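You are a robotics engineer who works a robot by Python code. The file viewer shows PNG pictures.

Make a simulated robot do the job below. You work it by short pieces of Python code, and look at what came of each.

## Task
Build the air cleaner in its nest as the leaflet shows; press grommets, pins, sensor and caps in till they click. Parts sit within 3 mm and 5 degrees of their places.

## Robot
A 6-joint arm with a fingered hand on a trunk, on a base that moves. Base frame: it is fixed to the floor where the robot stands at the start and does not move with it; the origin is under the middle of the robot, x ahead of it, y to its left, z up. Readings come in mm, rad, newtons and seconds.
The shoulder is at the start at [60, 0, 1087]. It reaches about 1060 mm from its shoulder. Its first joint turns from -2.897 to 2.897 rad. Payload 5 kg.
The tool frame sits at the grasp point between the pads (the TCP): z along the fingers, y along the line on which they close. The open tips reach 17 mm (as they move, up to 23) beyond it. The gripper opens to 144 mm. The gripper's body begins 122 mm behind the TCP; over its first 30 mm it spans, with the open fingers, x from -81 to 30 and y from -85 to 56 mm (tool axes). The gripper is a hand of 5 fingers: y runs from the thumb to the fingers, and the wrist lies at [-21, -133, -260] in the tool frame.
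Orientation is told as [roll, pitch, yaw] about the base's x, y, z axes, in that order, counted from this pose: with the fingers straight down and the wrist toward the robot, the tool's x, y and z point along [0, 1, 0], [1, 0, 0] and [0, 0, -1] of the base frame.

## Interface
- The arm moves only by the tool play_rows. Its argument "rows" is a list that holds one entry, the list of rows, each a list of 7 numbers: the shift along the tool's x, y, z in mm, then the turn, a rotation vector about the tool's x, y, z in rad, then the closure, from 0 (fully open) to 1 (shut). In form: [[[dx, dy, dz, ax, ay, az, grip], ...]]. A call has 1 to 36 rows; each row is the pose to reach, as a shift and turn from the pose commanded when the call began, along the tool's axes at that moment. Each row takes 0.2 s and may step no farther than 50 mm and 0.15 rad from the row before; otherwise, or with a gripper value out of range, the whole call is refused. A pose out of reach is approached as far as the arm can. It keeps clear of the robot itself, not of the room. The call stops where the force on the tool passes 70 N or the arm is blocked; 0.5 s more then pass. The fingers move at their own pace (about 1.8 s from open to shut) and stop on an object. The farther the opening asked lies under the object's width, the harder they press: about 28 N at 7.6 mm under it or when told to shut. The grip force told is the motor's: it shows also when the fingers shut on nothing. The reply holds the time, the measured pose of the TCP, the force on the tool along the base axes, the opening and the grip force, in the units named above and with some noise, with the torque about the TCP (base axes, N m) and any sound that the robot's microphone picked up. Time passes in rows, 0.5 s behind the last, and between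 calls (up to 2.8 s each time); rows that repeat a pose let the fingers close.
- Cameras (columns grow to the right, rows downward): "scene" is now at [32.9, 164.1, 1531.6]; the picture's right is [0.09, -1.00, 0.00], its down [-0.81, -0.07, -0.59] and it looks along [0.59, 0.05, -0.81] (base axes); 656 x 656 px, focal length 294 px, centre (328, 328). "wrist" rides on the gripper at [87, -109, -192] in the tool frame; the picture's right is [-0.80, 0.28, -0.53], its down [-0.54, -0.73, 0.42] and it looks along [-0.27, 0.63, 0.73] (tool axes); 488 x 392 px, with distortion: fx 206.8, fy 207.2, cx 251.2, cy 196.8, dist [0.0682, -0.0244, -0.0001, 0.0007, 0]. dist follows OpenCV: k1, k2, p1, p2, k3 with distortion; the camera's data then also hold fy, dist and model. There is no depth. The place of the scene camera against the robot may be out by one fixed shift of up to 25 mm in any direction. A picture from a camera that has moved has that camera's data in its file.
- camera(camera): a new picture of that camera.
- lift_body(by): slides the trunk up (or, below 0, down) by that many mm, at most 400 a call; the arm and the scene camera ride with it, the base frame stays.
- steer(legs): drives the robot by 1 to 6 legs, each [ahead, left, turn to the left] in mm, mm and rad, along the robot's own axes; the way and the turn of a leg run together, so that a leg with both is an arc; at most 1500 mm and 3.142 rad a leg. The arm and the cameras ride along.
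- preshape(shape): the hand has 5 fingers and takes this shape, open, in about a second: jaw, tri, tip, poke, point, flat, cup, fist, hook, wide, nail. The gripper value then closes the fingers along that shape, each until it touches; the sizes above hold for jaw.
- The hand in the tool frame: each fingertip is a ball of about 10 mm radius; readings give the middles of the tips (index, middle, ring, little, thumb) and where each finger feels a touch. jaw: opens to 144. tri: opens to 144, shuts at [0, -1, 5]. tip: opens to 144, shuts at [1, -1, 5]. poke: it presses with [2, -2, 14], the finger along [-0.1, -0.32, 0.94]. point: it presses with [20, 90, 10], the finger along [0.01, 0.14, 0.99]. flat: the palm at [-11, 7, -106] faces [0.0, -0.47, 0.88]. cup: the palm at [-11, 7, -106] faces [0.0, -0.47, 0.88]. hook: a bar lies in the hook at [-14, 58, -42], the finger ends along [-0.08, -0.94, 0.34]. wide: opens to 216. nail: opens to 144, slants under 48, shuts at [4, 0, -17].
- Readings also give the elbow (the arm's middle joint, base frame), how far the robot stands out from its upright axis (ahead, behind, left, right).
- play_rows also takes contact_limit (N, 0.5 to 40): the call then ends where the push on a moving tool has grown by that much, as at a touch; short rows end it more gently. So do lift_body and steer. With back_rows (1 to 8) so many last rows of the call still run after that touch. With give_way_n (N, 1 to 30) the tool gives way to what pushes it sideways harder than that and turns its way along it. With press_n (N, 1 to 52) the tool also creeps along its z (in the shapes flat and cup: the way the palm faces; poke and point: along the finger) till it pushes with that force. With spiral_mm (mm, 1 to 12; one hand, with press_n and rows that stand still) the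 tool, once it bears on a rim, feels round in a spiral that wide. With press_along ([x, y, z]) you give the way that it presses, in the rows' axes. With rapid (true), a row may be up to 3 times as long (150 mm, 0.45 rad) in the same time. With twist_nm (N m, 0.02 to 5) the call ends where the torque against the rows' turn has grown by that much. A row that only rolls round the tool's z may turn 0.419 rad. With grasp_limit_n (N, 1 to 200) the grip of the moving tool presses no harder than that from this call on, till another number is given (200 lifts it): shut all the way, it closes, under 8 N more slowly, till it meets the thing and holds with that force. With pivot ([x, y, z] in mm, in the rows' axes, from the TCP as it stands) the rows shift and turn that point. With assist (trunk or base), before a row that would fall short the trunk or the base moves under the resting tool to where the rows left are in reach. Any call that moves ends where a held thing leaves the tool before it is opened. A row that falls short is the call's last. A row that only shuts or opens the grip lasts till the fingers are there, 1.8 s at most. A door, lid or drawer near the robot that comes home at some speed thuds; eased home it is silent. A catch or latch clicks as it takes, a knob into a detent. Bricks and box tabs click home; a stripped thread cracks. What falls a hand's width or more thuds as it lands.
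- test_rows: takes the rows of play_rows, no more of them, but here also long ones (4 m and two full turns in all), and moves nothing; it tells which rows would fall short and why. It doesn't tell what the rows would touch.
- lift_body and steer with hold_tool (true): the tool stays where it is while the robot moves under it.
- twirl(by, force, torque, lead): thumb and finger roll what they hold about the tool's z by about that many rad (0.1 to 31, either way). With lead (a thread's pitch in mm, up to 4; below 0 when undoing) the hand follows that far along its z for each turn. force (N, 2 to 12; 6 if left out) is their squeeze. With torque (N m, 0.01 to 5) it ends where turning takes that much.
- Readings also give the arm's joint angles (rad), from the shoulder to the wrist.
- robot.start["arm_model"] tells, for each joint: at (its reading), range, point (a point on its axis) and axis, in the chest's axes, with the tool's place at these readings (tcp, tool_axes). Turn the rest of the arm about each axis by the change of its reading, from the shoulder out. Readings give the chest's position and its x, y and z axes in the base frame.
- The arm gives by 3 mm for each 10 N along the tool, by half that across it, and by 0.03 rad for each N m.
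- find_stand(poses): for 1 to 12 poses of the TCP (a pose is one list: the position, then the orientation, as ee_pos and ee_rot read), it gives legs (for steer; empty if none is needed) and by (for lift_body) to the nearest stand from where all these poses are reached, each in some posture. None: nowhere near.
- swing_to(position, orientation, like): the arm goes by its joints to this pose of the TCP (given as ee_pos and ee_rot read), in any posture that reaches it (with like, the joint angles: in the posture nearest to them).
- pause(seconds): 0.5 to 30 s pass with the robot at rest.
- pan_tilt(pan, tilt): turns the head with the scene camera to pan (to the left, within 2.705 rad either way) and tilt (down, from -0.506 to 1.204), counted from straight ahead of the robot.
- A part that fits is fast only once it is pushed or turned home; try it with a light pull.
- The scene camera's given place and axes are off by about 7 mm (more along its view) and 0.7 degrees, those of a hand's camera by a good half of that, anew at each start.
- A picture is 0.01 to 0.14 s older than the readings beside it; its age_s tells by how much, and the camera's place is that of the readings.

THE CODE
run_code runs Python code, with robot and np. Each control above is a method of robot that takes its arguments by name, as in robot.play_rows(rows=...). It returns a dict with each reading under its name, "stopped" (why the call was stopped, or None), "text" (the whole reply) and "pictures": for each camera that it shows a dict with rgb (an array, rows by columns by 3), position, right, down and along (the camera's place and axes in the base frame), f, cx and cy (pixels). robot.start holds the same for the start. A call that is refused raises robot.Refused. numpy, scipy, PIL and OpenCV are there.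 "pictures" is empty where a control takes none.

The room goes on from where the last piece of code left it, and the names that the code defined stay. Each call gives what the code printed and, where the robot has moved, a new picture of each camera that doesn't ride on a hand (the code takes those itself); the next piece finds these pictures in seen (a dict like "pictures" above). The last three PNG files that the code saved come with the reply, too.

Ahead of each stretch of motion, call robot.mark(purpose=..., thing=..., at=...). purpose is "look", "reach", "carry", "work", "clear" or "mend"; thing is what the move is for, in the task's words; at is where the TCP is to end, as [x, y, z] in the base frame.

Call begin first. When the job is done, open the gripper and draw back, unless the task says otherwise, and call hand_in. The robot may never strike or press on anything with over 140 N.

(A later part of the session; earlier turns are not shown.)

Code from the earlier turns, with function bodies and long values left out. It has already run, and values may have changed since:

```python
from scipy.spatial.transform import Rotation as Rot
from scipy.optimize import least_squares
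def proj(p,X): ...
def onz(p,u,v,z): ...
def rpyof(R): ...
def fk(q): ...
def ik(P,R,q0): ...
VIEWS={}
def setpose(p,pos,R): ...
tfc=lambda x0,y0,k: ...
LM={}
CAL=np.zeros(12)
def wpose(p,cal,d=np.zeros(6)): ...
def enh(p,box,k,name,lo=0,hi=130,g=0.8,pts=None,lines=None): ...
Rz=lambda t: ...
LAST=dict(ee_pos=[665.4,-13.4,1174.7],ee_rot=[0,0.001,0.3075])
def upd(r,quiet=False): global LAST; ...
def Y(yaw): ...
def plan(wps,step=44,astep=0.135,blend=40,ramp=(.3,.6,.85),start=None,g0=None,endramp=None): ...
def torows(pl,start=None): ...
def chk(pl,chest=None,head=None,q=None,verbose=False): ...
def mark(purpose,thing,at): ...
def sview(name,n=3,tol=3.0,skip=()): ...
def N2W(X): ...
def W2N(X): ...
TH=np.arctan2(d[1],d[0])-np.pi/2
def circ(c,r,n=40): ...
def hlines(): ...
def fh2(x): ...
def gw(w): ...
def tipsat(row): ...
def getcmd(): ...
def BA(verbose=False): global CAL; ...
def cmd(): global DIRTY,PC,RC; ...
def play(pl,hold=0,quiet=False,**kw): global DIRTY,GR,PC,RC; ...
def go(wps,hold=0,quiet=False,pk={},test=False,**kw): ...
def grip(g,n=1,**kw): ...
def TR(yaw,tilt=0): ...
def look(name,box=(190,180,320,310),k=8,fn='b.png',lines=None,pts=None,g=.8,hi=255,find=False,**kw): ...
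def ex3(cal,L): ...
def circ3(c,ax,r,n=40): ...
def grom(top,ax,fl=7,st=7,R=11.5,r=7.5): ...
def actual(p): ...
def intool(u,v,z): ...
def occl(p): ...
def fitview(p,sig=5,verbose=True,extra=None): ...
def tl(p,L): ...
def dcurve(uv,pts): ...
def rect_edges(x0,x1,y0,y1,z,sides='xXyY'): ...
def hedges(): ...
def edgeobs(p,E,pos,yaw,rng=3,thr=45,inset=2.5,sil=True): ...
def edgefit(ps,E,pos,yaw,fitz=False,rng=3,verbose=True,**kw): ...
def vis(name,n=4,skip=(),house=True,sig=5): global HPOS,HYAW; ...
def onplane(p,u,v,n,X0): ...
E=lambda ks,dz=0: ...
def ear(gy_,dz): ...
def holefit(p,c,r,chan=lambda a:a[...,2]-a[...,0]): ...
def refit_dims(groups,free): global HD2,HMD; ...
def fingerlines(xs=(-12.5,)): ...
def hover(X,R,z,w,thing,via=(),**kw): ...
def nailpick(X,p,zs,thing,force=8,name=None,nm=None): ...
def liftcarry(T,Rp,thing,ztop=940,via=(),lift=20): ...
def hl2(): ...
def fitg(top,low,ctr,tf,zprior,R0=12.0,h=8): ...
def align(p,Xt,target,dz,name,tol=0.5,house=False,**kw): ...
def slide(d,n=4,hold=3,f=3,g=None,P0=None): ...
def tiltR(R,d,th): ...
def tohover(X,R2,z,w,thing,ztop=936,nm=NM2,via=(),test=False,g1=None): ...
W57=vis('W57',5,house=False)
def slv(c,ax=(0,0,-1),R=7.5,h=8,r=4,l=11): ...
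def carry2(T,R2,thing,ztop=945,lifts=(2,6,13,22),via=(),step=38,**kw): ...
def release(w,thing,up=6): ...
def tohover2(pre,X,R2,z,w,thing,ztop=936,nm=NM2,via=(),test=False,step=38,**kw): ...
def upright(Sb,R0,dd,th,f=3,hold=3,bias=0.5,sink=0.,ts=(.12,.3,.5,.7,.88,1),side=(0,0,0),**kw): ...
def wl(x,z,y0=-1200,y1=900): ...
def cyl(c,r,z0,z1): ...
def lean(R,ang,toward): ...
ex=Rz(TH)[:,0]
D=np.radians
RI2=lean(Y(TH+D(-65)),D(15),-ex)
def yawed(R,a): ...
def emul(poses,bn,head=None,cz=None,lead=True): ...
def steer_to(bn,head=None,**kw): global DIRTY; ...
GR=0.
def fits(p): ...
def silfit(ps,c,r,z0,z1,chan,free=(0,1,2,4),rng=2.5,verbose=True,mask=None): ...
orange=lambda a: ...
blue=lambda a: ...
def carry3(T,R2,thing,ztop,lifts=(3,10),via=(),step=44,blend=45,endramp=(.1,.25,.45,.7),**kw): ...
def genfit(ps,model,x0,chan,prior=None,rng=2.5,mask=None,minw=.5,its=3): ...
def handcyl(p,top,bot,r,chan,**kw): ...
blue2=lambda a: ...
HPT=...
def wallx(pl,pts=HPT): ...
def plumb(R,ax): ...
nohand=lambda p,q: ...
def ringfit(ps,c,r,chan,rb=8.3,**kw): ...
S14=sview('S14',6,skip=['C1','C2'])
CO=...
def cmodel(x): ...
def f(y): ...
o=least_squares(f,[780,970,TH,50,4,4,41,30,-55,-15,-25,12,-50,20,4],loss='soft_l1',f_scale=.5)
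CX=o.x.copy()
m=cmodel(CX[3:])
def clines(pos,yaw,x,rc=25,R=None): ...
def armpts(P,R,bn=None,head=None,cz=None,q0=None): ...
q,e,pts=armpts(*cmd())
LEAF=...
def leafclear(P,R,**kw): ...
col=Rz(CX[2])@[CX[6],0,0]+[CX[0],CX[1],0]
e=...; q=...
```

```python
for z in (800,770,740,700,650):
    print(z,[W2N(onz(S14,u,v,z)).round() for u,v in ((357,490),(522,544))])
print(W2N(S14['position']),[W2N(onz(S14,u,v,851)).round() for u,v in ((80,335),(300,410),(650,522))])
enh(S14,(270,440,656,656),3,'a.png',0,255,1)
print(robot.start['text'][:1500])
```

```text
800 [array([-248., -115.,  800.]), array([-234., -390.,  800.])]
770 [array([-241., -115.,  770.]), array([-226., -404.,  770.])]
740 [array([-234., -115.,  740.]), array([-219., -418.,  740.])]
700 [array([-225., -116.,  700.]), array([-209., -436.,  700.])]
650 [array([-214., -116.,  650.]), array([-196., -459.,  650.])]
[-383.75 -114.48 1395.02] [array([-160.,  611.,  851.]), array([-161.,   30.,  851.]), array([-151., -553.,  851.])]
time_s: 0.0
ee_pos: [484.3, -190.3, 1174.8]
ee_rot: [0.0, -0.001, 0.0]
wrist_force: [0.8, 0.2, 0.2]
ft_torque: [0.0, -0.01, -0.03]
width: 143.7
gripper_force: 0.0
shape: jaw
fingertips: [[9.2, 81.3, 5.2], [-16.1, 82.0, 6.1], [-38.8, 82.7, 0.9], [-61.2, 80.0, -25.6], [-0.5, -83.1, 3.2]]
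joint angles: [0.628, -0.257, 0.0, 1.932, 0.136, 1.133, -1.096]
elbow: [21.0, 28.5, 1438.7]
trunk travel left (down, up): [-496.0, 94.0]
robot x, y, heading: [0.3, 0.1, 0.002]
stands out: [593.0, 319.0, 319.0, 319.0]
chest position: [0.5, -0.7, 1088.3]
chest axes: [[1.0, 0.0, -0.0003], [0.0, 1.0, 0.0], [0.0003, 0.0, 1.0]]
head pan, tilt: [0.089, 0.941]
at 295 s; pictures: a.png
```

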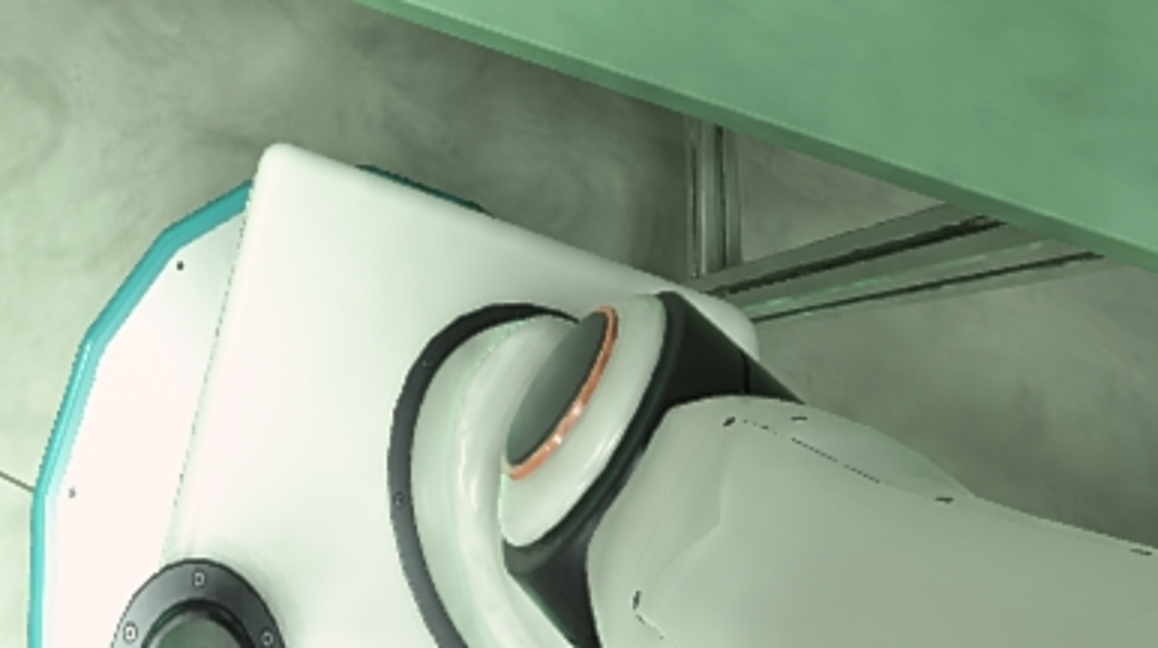

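```python
pre=release(72,'outer filter',up=16);play(pre,quiet=True)
RC=Y(TH+D(52));T=N2W([369,22,1015])[0]
mark('reach','cover',np.r_[col[:2],919])
r=robot.lift_body(by=205);DIRTY=True;upd(r)
P,R=cmd()
pl=plan([(N2W([200,-10,1110])[0],Y(TH+D(20)),gw(78)),(T,RC,None)],start=(P,R),blend=100,step=47);chk(pl)
t=robot.test_rows(rows=[torows(pl,cmd())])['text'].split('\n')[0];print(t)
print([np.round(leafclear(P_,R_)[2:]) for P_,R_,g in pl])
Pn=W2N(T)
for yb in np.linspace(-304,150,6): print(np.round(leafclear(N2W(Pn+[0,yb+304,0])[0],RC,bn=(-410,yb))[2:]))
```

```text
t 299.8 pos [501.8, 328.5, 1154.6] rot [-0.001, -0.015, -0.023] F [-0.3, 0.3, 0.6] T [0.02, 0.02, 0.01] w 70.9 gf 0.0 q [-0.909, -0.257, 0.0, 2.122, -1.07, 1.342, 1.117] chest z 1142.5  
n 12 maxerr 0.0 q end [-0.52  0.77  0.    1.13 -0.92  1.03  0.9 ] min|q5| 0.68 max q3 2.12 min q3 1.13 maxstep 0.19
every row is in reach
[array([636., 427., 227.]), array([636., 415., 216.]), array([636., 400., 204.]), array([636., 385., 197.]), array([636., 369., 199.]), array([636., 351., 191.]), array([632., 329., 169.]), array([602., 302., 151.]), array([564., 278., 148.]), array([526., 263., 159.]), array([497., 255., 173.]), array([482., 253., 181.])]
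[482. 253. 181.]
[420. 207. 153.]
[370. 186. 145.]
[338. 186. 145.]
[328. 186. 145.]
[328. 186. 145.]
at 300 s; pictures: scene
```

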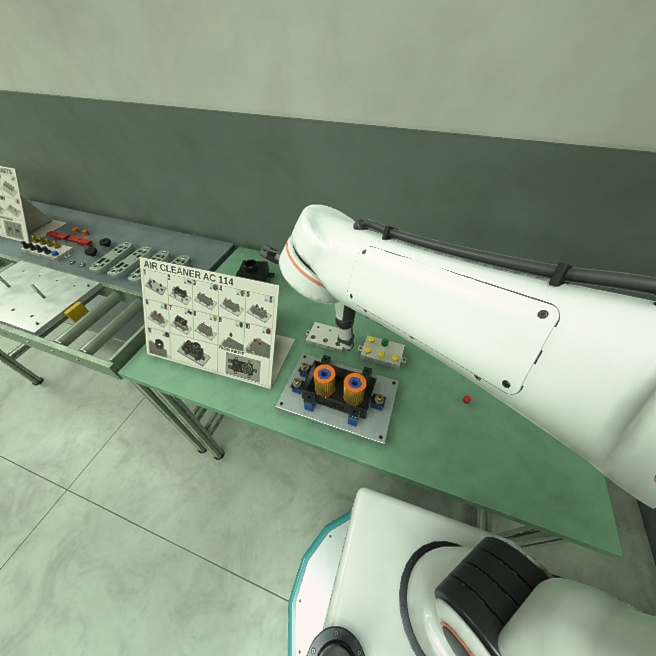

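```python
RCV=Y(TH+D(52));P,R=cmd();print(rpyof(R))
pl=plan([(N2W([200,-10,1110])[0],Y(TH+D(20)),gw(78)),(T,RCV,None)],start=(P,R),blend=100,step=47);chk(pl)
t=robot.test_rows(rows=[torows(pl,cmd())])['text'].split('\n')[0];print(t);assert 'every' in t
cl=np.array([leafclear(P_,R_)[2:] for P_,R_,g in pl]+[leafclear(N2W(Pn+[0,yb+304,0])[0],RCV,bn=(-410,yb),q0=[-.3,.6,0,1.2,.5,.9,-1])[2:] for yb in np.linspace(-304,150,6)]);print(cl.min(0),wallx(pl));assert cl[:,1].min()>130 and cl[:,2].min()>60
play(pl,quiet=True)
steer_to((-410,150))
W91=vis('W91',5,house=False);Pa,Ra=actual(W91);print(W2N(Pa))
S15=sview('S15',5,skip=['C1','C2']);fits(S15)
enh(W91,(0,0,488,392),2.4,'a.png',0,200,.7,lines=clines(np.r_[CX[:2],851.5+CX[4]],CX[2],CX[3:]))
```

```text
[ 0.   -0.01 -0.02]
n 12 maxerr 0.0 q end [-0.29  0.8   0.    1.08  0.27  0.9  -1.12] min|q5| 0.60 max q3 2.12 min q3 1.08 maxstep 0.33
every row is in reach
[302.83 198.63 126.16] (np.float64(469.32524736463944), np.int64(11), np.int64(10))
t 306.1 pos [693.9, 936.1, 1014.5] rot [-0.001, -0.001, 1.218] F [0.2, 0.3, 0.9] T [0.06, 0.03, 0.0] w 77.7 gf 0.0 q [-0.286, 0.789, 0.0, 1.091, 0.278, 0.902, -1.127] chest z 1141.5  
[51.4, 392.0, 0.321] [-413.36  149.14    0.  ]
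W91 [] d [0. 0. 0.] [0. 0. 0.] rms 0.00 bad [] actual-cmd [ 0.88 -1.47  0.3 ]
[ 358.34  485.79 1014.5 ]
S15 ['NFL', 'NFR', 'NNL', 'NNR', 'H2R', 'P3']
['NFL', 'NFR', 'NNL', 'NNR', 'H2R', 'P3'] [0.05 0.3  0.19 0.   0.   0.  ] rms 0.6400226477195999
at 306 s; pictures: scene, a.png
```

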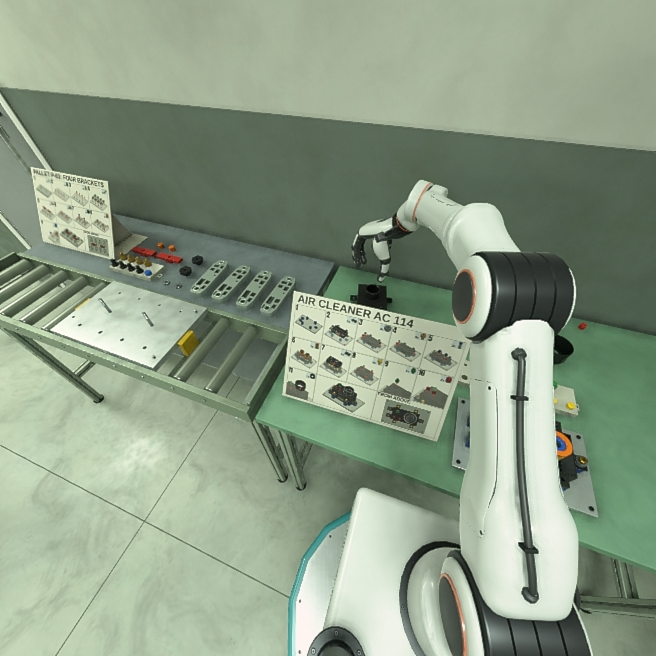

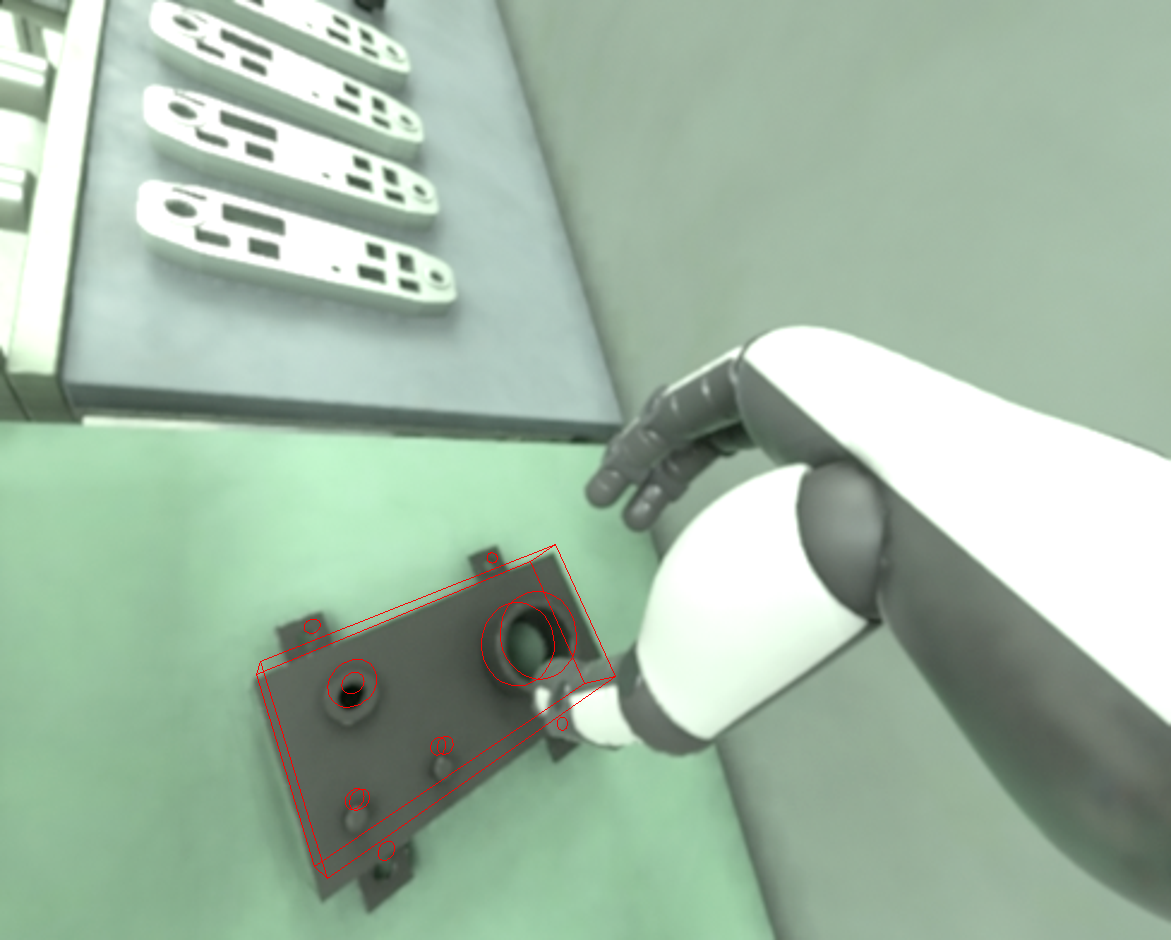

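```python
W91=vis('W91',12,house=False)
enh(W91,(95,215,265,385),7,'a.png',0,90,.75)
print(S15['obs'],[ (k,proj(S15,LM[k])[0]-v) for k,v in S15['obs'].items()])
```

```text
W91 [] d [0. 0. 0.] [0. 0. 0.] rms 0.00 bad [] actual-cmd [ 0.88 -1.47  0.3 ]
{'NFL': array([462.77, 401.27]), 'NFR': array([578.05, 436.65]), 'NNL': array([457.88, 461.28]), 'NNR': array([591. , 508.2]), 'H2R': array([578.28, 406.28]), 'P3': array([570.37, 405.34])} [('NFL', array([ 0.04, -0.03])), ('NFR', array([ 0.13, -0.04])), ('NNL', array([-0.04, -0.11])), ('NNR', array([0.13, 0.08])), ('H2R', array([-2.2 , -0.06])), ('P3', array([-0.03,  0.14]))]
at 306 s; pictures: a.png
```

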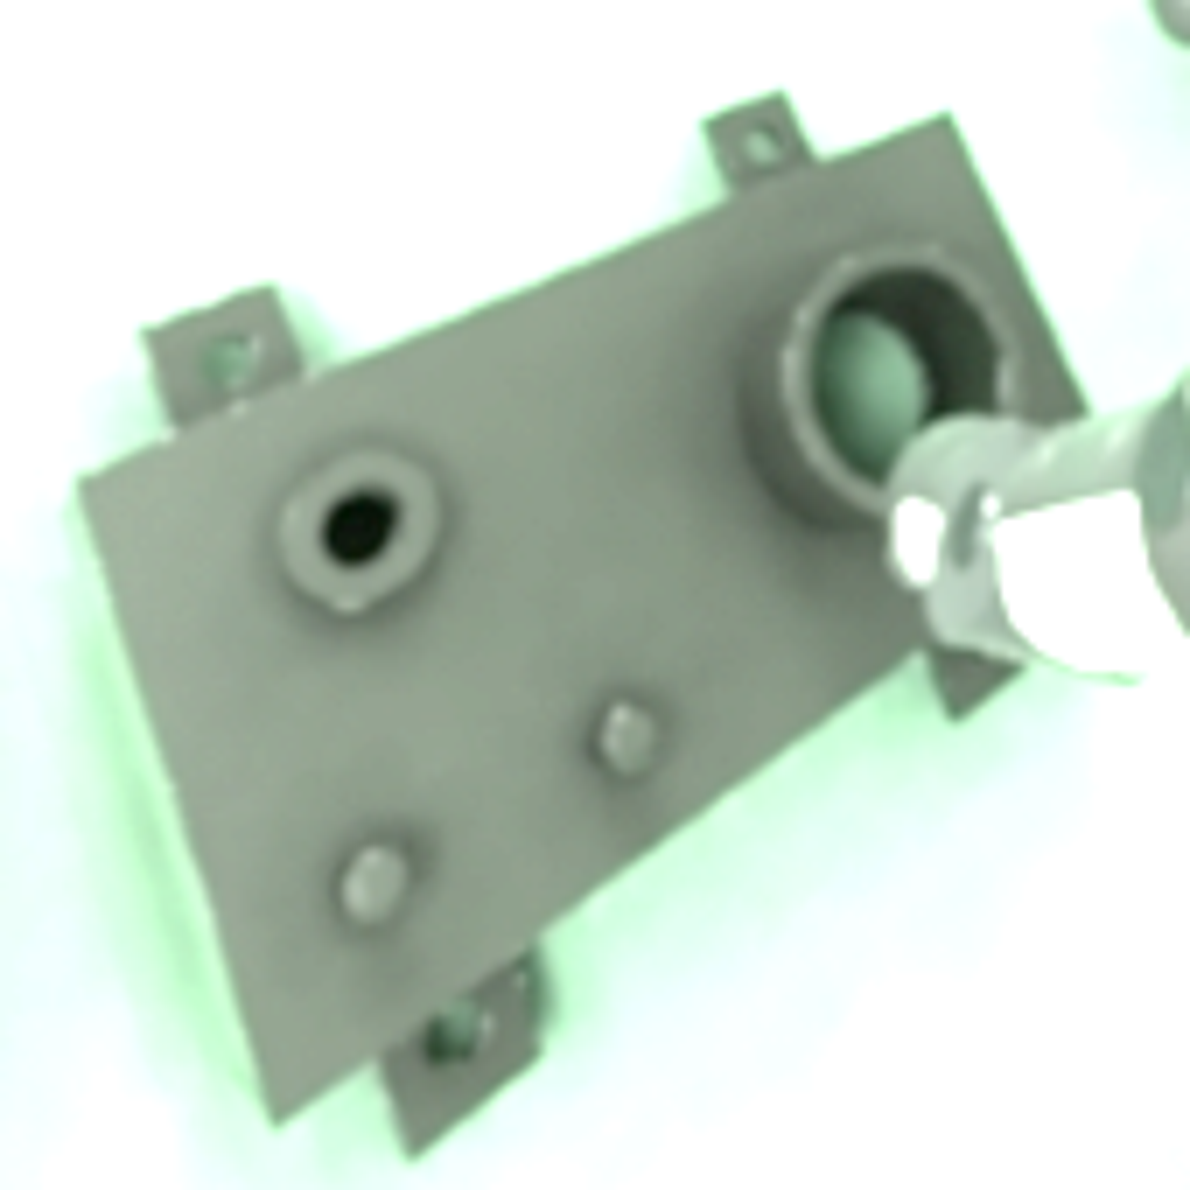

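```python
COB={n:{k:tfc(160,0,5)(uv[0]-o_[0],uv[1]-o_[1]) for k,uv in d.items()} for n,(o_,d) in CO.items()}
COB['W91']={k:tfc(95,215,7)(*uv) for k,uv in dict(A=(76,481),B=(274,1129),D=(948,111),h3=(229,360),h4=(760,146),h1=(455,1032),s=(359,529),n1=(374,884),n2=(626,736),col=(900,380),e3o=(140,329),e3i=(273,285),e4i=(702,122),e4o=(783,90),e1o=(410,1163),e1i=(546,1048),e2i=(955,724)).items()}
_cm=cmodel
def cmodel(x):
    m=_cm(x);ze=x[2]
    for k,(su,sv) in dict(e1=(-1,-1),e2=(1,-1),e3=(-1,1),e4=(1,1)).items(): m[k+'o']=[su*72.0,sv*76.26,ze];m[k+'i']=[su*48.3,sv*76.26,ze]
    return m
def f(y):
    m=cmodel(y[3:15]);r=[]
    for i,(n,d) in enumerate(COB.items()):
        dl=y[15+6*i:21+6*i];p=dict(VIEWS[n]);setpose(p,*wpose(p,CAL,p['d']+dl));r+=list(dl/np.r_[[1.]*3,[.002]*3]*.4)
        for k,uv in d.items():
            X=Rz(y[2])@m[k]+[y[0],y[1],851.5+y[4]];r+=list((proj(p,X)[0]-uv)*(1.5 if n=='W91' else 1))
    return np.array(r)
o=least_squares(f,np.r_[CX,np.zeros(6*len(COB))],loss='soft_l1',f_scale=.5,x_scale=np.r_[1,1,.01,np.ones(12),np.tile([1,1,1,.003,.003,.003],len(COB))]);print(o.x[:15],np.sqrt(np.mean(o.fun**2)),np.abs(o.fun).max());CX=o.x[:15].copy()
print(o.x[15:].reshape(-1,6)*[1,1,1,1e3,1e3,1e3]);print('nest',W2N([*CX[:2],0]),'yaw',np.degrees(CX[2]-TH));print(np.sqrt(np.diag(np.linalg.inv(o.jac.T@o.jac)))[:15]*.4)
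W91['d']=o.x[-6:].copy();setpose(W91,*wpose(W91,CAL,W91['d']))
enh(W91,(95,215,265,385),6,'a.png',0,90,.75,lines=clines(np.r_[CX[:2],851.5+CX[4]],CX[2],CX[3:]))
enh(W57,(160,0,300,115),8,'b.png',0,110,.7,lines=clines(np.r_[CX[:2],851.5+CX[4]],CX[2],CX[3:]))
```

```text
[675.98 911.05   0.53  41.99   5.03   2.72  34.52  29.41 -71.12 -30.02 -27.33  11.97 -56.87  22.52   5.9 ] 0.5871887051264221 3.5636463399351896
[[-0.04 -0.54 -0.17  0.73 -0.13  0.28]
 [ 0.12 -0.18 -0.03  0.31  2.   -0.43]
 [ 0.45 -0.39 -0.65 -0.22 -0.47  1.31]
 [-0.28 -0.18 -0.14 -0.79  0.43  0.61]
 [-0.24  6.2   1.34  0.2   0.14 -4.53]]
nest [333.98 466.94   0.  ] yaw 13.932091413553813
[0.64 1.17 0.   0.51 0.93 0.56 0.56 0.48 0.28 0.45 0.31 0.42 0.3  0.32 0.45]
at 306 s; pictures: a.png, b.png
```

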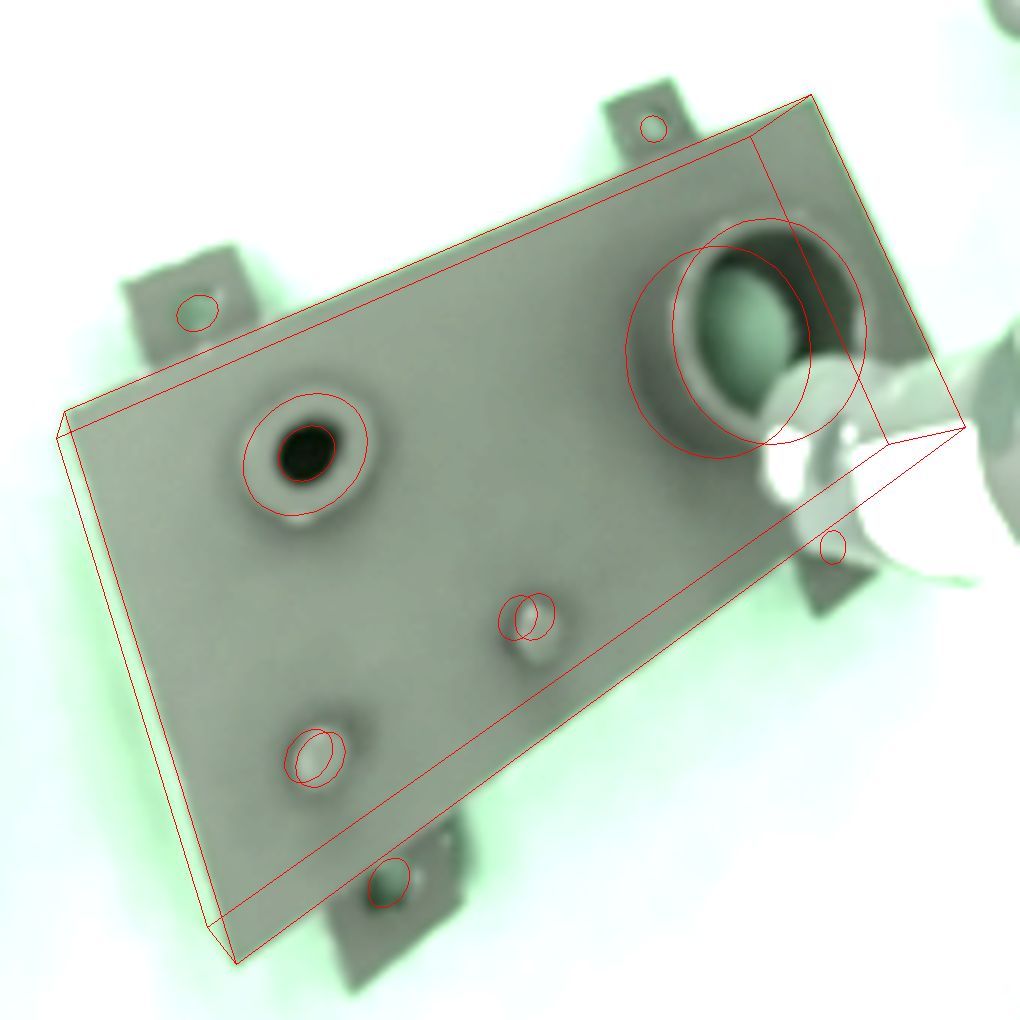

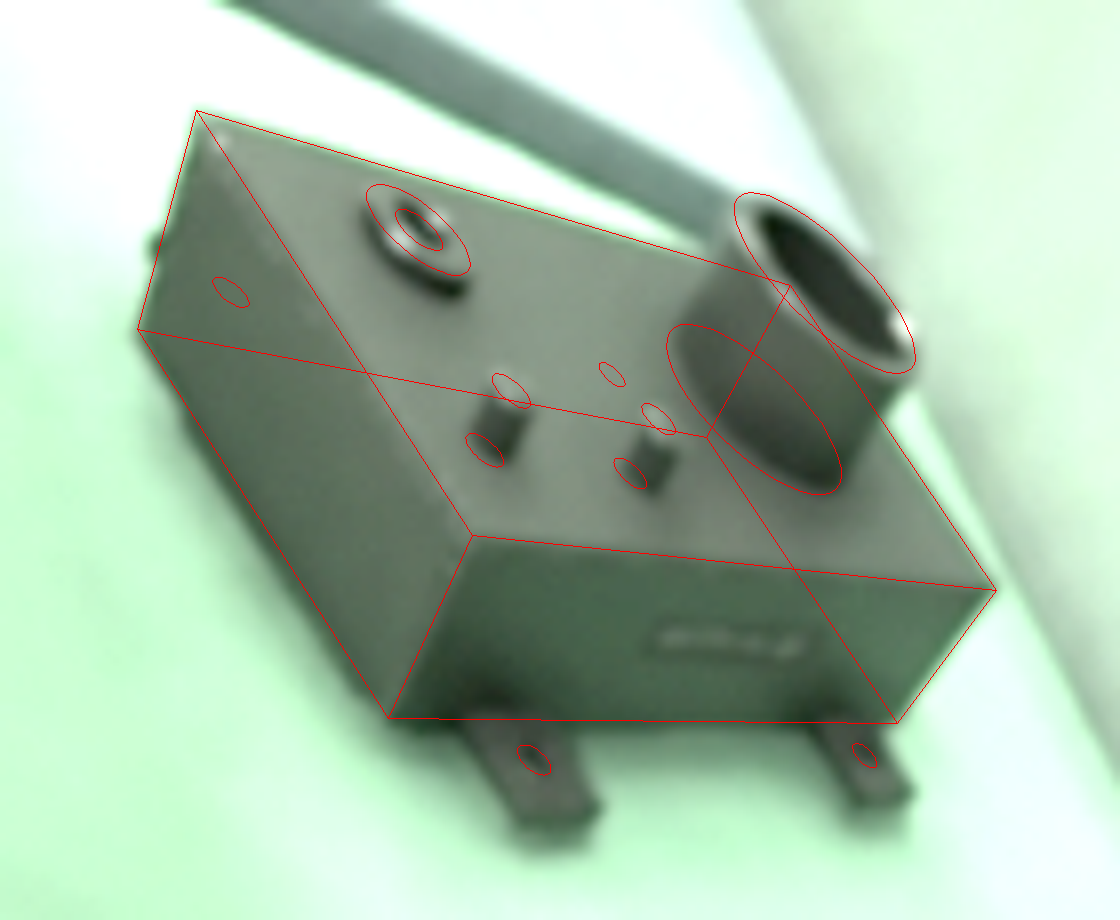

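```python
RCV=Y(TH+D(58))
Pa,Ra=actual(W91);P,R=cmd();col=Rz(CX[2])@[CX[6],0,0]+[CX[0],CX[1],851.5+CX[4]+CX[3]+CX[7]];print(col,col-Pa)
T=P+(col-Pa)+[0,0,22];mark('reach','cover',T-[0,0,30])
pl=plan([(T+[0,0,25],RCV,gw(74)),(T,None,None)],start=(P,R),blend=20,step=25,ramp=(.4,.7),endramp=(.2,.5));chk(pl);print(leafclear(T-[0,0,30],RCV))
play(pl,hold=1)
W92=vis('W92',10,house=False);Pa,Ra=actual(W92)
def cedges(x):
    H,ze=x[0],x[2];E=rect_edges(-89.92,89.92,-49.84,49.84,H)+rect_edges(-89.92,89.92,-49.84,49.84,0)
    for s_ in (1,-1):
        x0,x1=sorted((s_*48.3,s_*72.0));E+=rect_edges(x0,x1,53,76.26,ze,'xXY')+rect_edges(x0,x1,-76.26,-53,ze,'xXy')
    return E
cp=np.r_[CX[:2],851.5+CX[4]]-W91['d'][:3]*[1,1,0]
enh(W92,(60,150,330,392),4.5,'a.png',0,110,.75,lines=clines(cp,CX[2],CX[3:]))
```

```text
[705.69 928.64 927.93] [ 12.03 -13.66 -87.92]
n 5 maxerr 0.0 q end [-0.25  0.89  0.    1.08  0.39  0.88 -1.33] min|q5| 0.88 max q3 1.09 min q3 1.07 maxstep 0.07
(array([-0.25,  0.93,  0.  ,  1.09,  0.44,  0.84, -1.36]), np.float64(4.788533094337767e-12), np.float64(257.84513168698925), np.float64(133.89659688175865), np.float64(97.39181445922824))
t 307.5 pos [705.5, 923.5, 948.8] rot [-0.002, 0.006, 1.297] F [0.0, 0.3, 0.1] T [0.01, 0.02, 0.0] w 73.5 gf 0.2 q [-0.251, 0.888, 0.0, 1.082, 0.38, 0.881, -1.319] chest z 1141.5  
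  >> ["joints allow a turn about the tool's z of: [0.524, -0.524]"]
   err [ 0.45 -0.41  0.51] [-6.32 -0.32 -6.59] tips [12.6, 47.3, 6.4] [0.1, -48.6, 4.4]
W92 [] d [0. 0. 0.] [0. 0. 0.] rms 0.00 bad [] actual-cmd [ 0.45 -0.41  0.51]
at 308 s; pictures: scene, a.png
```

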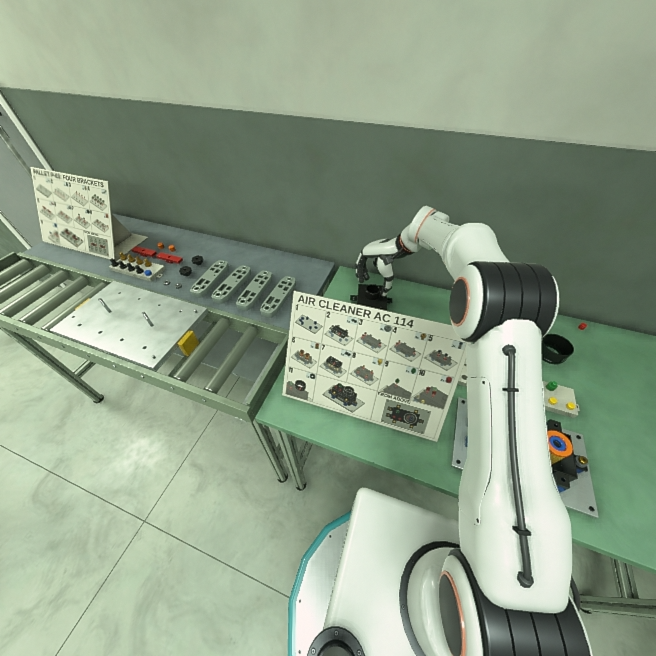

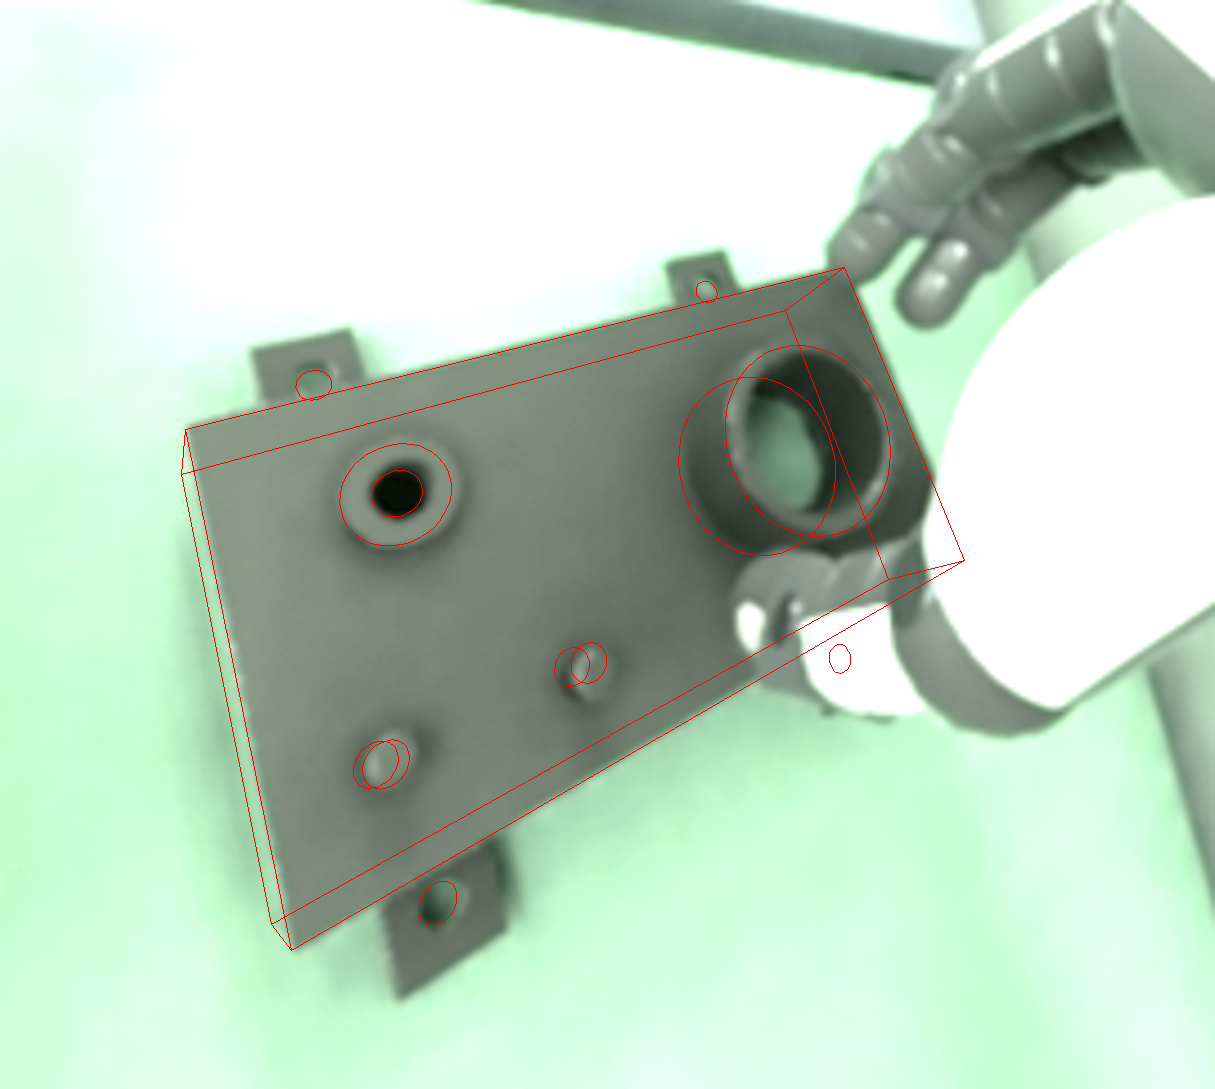

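```python
cp2,cy2=edgefit([W92],cedges(CX[3:]),cp,CX[2],fitz=True,thr=25)
col=cp2+Rz(cy2)@[CX[6],0,CX[3]+CX[7]];print(col,Ra.T@(col-Pa))
P,R=cmd();d=col-(Pa+Ra@[0,0.4,0]);T=P+[d[0],d[1],d[2]-8.0];print(T)
mark('reach','cover',T)
play(plan([(T+[0,0,18],None,None),(T,None,gw(66))],start=(P,R),blend=8,step=12,ramp=(.5,),endramp=(.4,)),quiet=True,contact_limit=6)
assert not LAST['stopped'],LAST['stopped']
grip(1.0,n=3,grasp_limit_n=200)
W93=vis('W93',10,house=False);Pa,Ra=actual(W93)
cp3,cy3=edgefit([W93],cedges(CX[3:]),cp2,cy2,fitz=True,thr=25)
enh(W93,(40,130,330,392),4.2,'a.png',0,110,.75,lines=clines(cp3,cy3,CX[3:]))
```

```text
edgefit n [100] nest [332.46 461.43 858.35] yaw -1323.9 bias 0.21 med 0.09 sd [0.14 0.11 0.95]
[705.74 923.03 929.75] [-0.33 -0.28 19.05]
[705.19 923.05 921.24]
t 311.1 pos [704.9, 922.8, 920.6] rot [-0.001, 0.004, 1.305] F [-0.2, -0.4, 0.8] T [0.08, 0.04, 0.0] w 40.2 gf 28.0 q [-0.25, 0.922, 0.0, 1.094, 0.428, 0.845, -1.361] chest z 1141.5  
  >> ['mean force: [-0.01, 0.14, 0.08]', 'touch: [[9.0, 23.3, 5.7], [-9.7, 23.7, 4.5], -, -, [0.5, -26.4, 4.4]]', "joints allow a turn about the tool's z of: [0.349, -0.524]"]
   err [-0.29 -0.25 -0.64] [-4.12  0.09  1.41] tips [12.6, 29.5, 6.7] [-0.4, -34.1, 4.2]
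W93 [] d [0. 0. 0.] [0. 0. 0.] rms 0.00 bad [] actual-cmd [-0.29 -0.25 -0.64]
edgefit n [90] nest [331.72 460.47 857.71] yaw -1319.3 bias 0.20 med 0.11 sd [0.12 0.1  0.87]
at 311 s; pictures: scene, a.png
```

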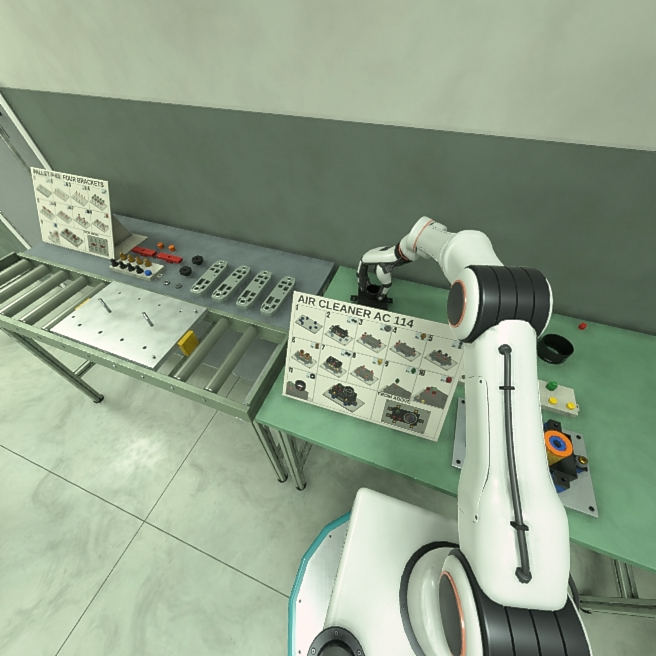

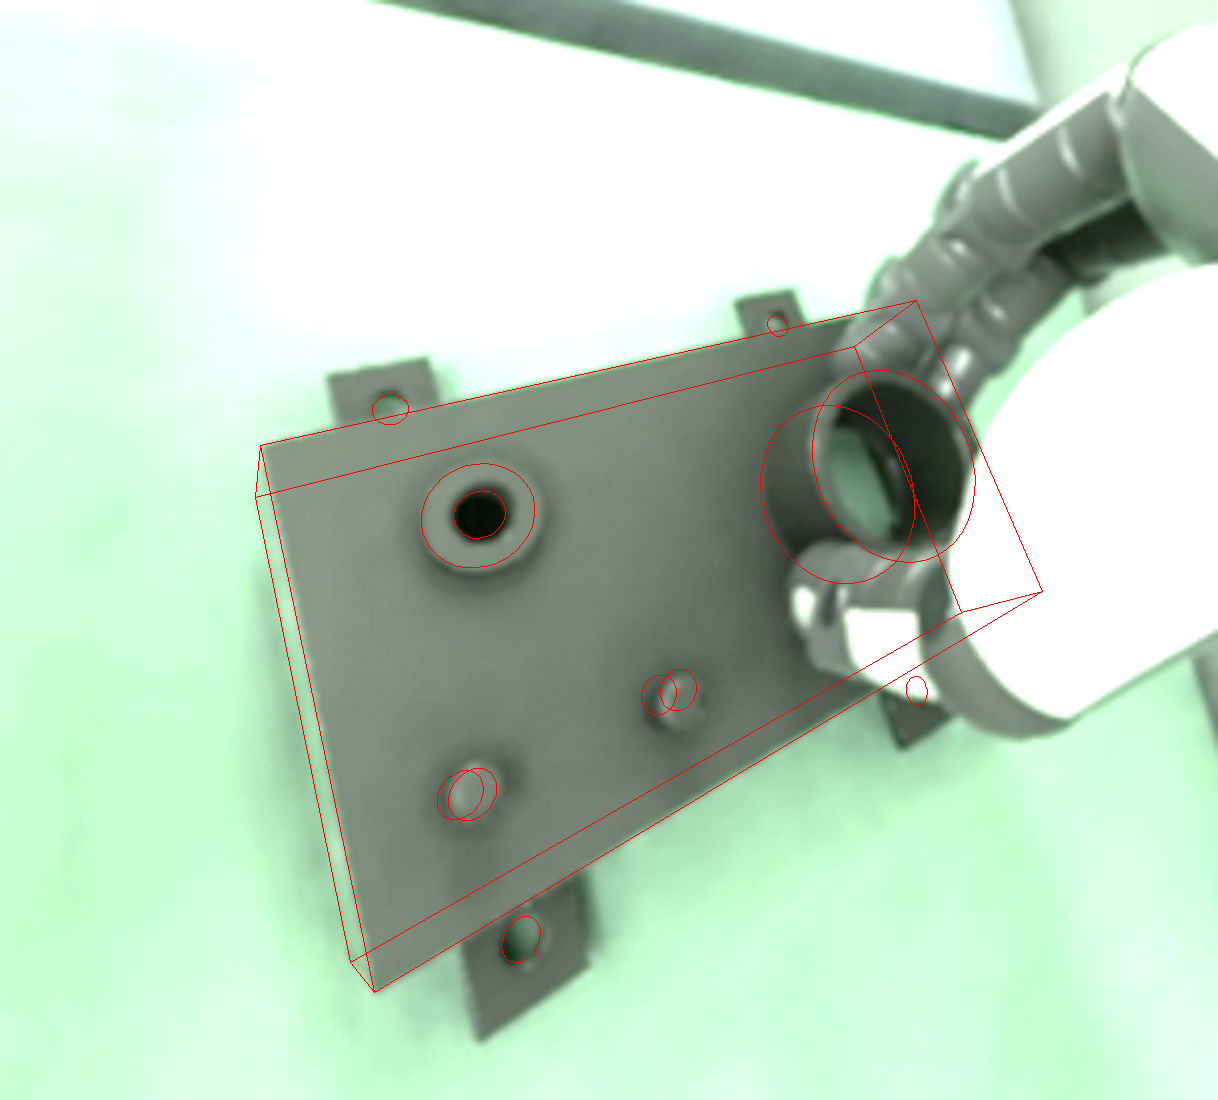

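```python
nw=lambda *a:N2W(list(a))[0];Yd=lambda d:Y(TH+D(d))
REST=[('cov',nw(0,-34.5,975),Yd(-46)),('covup',nw(0,-34.5,1030),Yd(-46)),('P2',nw(160,-82,861),Yd(-45)),('P1',nw(160,-40,861),Yd(45)),
('NL',nw(-63,60,910),Yd(-90)),('NLt',nw(-63,60,925),lean(Yd(-90),D(13),-ex)),('NR',nw(-63,-60,910),Yd(-90)),('NRt',nw(-63,-60,925),lean(Yd(-90),D(13),-ex)),('NRup',nw(-63,-60,1000),lean(Yd(-90),D(13),-ex)),
('FL',nw(63,60,910),Yd(90)),('FLt',nw(63,60,925),lean(Yd(90),D(13),ex)),('FR',nw(63,-60,910),Yd(90)),('FRt',nw(63,-60,925),lean(Yd(90),D(13),ex)),
('sens',nw(22,57,960),Yd(0)),('nip',nw(-29,30,958),Yd(0)),('C1',nw(98,-335,846),Yd(0)),('C2',nw(502,-212,846),RI2),('ring',nw(0,-34,985),Yd(-10))]
def emul(poses,bn,head=None,cz=None):
    b0=np.array(LAST['robot x, y, heading']);b1=N2W([*bn,0])[0];head=b0[2] if head is None else head
    Q=Rz(b0[2]-head);P0,R0=cmd();mid=np.r_[b0[:2],0]+Rz(b0[2])@[620,60,LAST['chest position'][2]-60];out=[]
    for n,P,R in poses:
        P2=Q@(P-b1)+np.r_[b0[:2],0];R2=Q@R
        if cz is not None: P2[2]-=cz-LAST['chest position'][2]
        t=robot.test_rows(rows=[torows([(mid,Y(b0[2]),GR),(P2,R2,GR)],(P0,R0))])['text'].split('\n')[0]
        q,e,_=armpts(P,R,bn=bn,head=head,cz=cz,q0=[-.5,0,0,2,-.3,.9,.2])
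        print('  ',n,q,'ok' if 'every' in t else t[:150])
for bn,cz in (((-420,-250),1141),((-420,-250),1000)):
    print(bn,cz);emul(REST,bn,cz=cz)
```

```text
(-420, -250) 1141
   cov [-0.83  0.07  0.    2.27 -1.11  1.21  1.82] ok
   covup [-0.83 -0.03  0.    2.22 -1.1   1.34  1.66] ok
   P2 [-0.5   0.5   0.    2.02 -1.27  0.86  1.93] ok
   P1 [-0.18  0.46  0.    2.1   1.41  0.38 -2.08] ok
   NL [-0.98  0.49  0.    1.87 -0.82  1.62  2.26] ok
   NLt [-1.08  0.42  0.    1.97 -0.92  1.56  2.55] ok
   NR [-0.83  0.29  0.    2.19 -0.85  1.44  2.29] ok
   NRt [-0.94  0.2   0.    2.3  -0.95  1.38  2.59] ok
   NRup [-0.94  0.04  0.    2.26 -1.    1.61  2.39] ok
   FL [-0.34  0.4   0.    2.02  0.77  0.86 -2.19] ok
   FLt [-0.3   0.51  0.    1.83  0.54  1.15 -2.04] ok
   FR [-0.09  0.34  0.    2.11  0.66  0.99 -2.41] ok
   FRt [-0.07  0.46  0.    1.92  0.43  1.26 -2.24] ok
   sens [-0.82  0.07  0.    2.31 -1.21  0.63  1.55] ok
   nip [-0.88 -0.06  0.    2.47 -1.24  0.66  1.62] ok
   C1 [ 0.36  0.3   0.    2.43 -0.68 -0.33  0.56] ok
   C2 [-0.17  1.24  0.    0.77 -1.19  1.08  1.62] ok
   ring [-0.73 -0.16  0.    2.48 -1.15  0.73  1.49] ok
(-420, -250) 1000
   cov [-0.83 -0.14  0.    2.1  -1.13  1.56  1.42] ok
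   covup [-0.83 -0.17  0.    2.   -1.17  1.71  1.28] ok
   P2 [-0.5   0.24  0.    1.97 -1.11  1.09  1.53] ok
   P1 [-0.18  0.18  0.    2.05  0.65  0.55 -1.35] ok
   NL [-0.98  0.28  0.    1.78 -1.    2.02  1.98] ok
   NLt [-1.08  0.21  0.    1.87 -1.08  1.95  2.24] ok
   NR [-0.83  0.03  0.    2.09 -1.    1.87  1.96] ok
   NRt [-0.94 -0.07  0.    2.19 -1.08  1.81  2.22] ok
   NRup [-0.94 -0.15  0.    2.08 -1.2   2.05  2.  ] ok
   FL [-0.34  0.18  0.    1.92  0.47  1.1  -1.93] ok
   FLt [-0.3   0.31  0.    1.73  0.34  1.4  -1.89] ok
   FR [-0.09  0.1   0.    2.01  0.39  1.27 -2.19] ok
   FRt [-0.07  0.25  0.    1.82  0.24  1.55 -2.12] ok
   sens [-0.82 -0.15  0.    2.15 -0.93  0.93  1.  ] ok
   nip [-0.88 -0.31  0.    2.3  -0.95  0.99  1.03] ok
   C1 [ 0.36 -0.07  0.    2.39  0.69  0.33 -1.1 ] ok
   C2 [-0.17  1.06  0.    0.76 -1.14  1.23  1.39] ok
   ring [-0.73 -0.37  0.    2.28 -0.94  1.08  0.96] ok
at 311 s; pictures: scene
```

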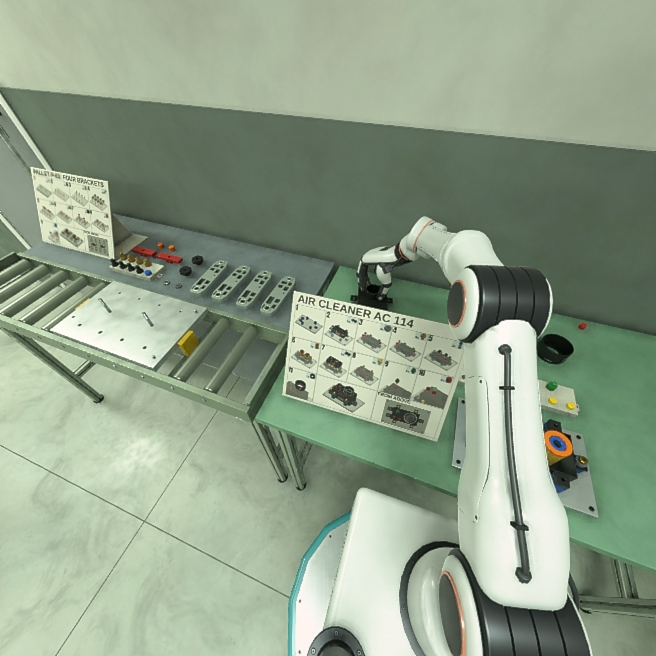

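```python
CT=(Ra.T@(cp3-Pa),Ra.T@Rz(cy3));print(CT[0],np.degrees(rpyof(Ra)[2]-cy3))
P,R=cmd();mark('carry','cover',nw(0,-34.5,975))
pl=[(P+[0,0,z],R,GR) for z in (3,10)];pl+=plan([(P+[0,0,108]-12*ex,R)],start=pl[-1][:2],step=36,ramp=(.4,.7),endramp=(.3,.6));chk(pl)
play(pl,hold=2)
W94=vis('W94',8,house=False);Pa,Ra=actual(W94)
def fit6(p,E,pos,R,rng=3,thr=25,sd=(3,3,2,.03,.03,.03),verbose=True,bias=.15):
    x=np.zeros(7)
    for it in range(3):
        Rc=Rot.from_rotvec(x[3:6]).as_matrix()@R;E2=[(Rc@a_,Rc@b_,Rc@n_) for a_,b_,n_ in E]
        ob=edgeobs(p,E2,pos+x[:3],0,rng=rng if it==0 else 2,thr=thr);M_=np.array([o[0] for o in ob])@Rc;Q=np.array([o[1] for o in ob]);N=np.array([o[2] for o in ob])
        def f(y): return np.r_[(((proj(p,M_@(Rot.from_rotvec(y[3:6]).as_matrix()@R).T+pos+y[:3])-Q)*N).sum(1)+y[6])/.3,y[:6]/np.array(sd),(y[6]-bias)/.1]
        o=least_squares(f,x,loss='cauchy',x_scale=[1,1,1,.01,.01,.01,1]);x=o.x
    if verbose: print('fit6 n',len(ob),x[:3],x[3:6]*1e3,'bias %.2f med %.2f'%(x[6],np.median(np.abs(o.fun))*.3),'sd',np.sqrt(np.diag(np.linalg.inv(o.jac.T@o.jac)))[:6]*[1,1,1,1e3,1e3,1e3])
    return pos+x[:3],Rot.from_rotvec(x[3:6]).as_matrix()@R
c4,R4=fit6(W94,cedges(CX[3:]),Pa+Ra@CT[0],Ra@CT[1])
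enh(W94,(40,130,330,392),4.2,'a.png',0,110,.75,lines=clines(c4,0,CX[3:],R=R4))
```

```text
[ 23.37 -25.36  62.97] 43.721457435477696
n 7 maxerr 0.0 q end [-0.26  0.78  0.    1.08  0.29  1.   -1.27] min|q5| 0.85 max q3 1.10 min q3 1.08 maxstep 0.05
t 313.2 pos [694.5, 918.5, 1028.8] rot [-0.002, 0.004, 1.305] F [-0.1, -0.1, -2.5] T [0.03, -0.04, 0.02] w 39.4 gf 27.8 q [-0.251, 0.778, 0.0, 1.072, 0.284, 1.007, -1.276] chest z 1141.5  
  >> ['mean force: [0.17, -0.4, -1.65]', 'touch: [[10.3, 23.2, 6.5], [-10.3, 23.2, 5.3], -, -, [0.2, -26.3, 3.7]]', "joints allow a turn about the tool's z of: [1.92, -0.524]"]
   err [ 0.81 -1.1  -0.44] [-4.39 -0.88  1.41] tips [12.6, 29.5, 6.7] [-0.2, -32.4, 4.2]
W94 [] d [0. 0. 0.] [0. 0. 0.] rms 0.00 bad [] actual-cmd [ 0.81 -1.1  -0.44]
fit6 n 101 [ 3.9  -1.06 -1.42] [-16.5  -63.53   5.27] bias 0.15 med 0.09 sd [0.1  0.15 0.46 3.04 4.63 1.08]
at 313 s; pictures: scene, a.png
```

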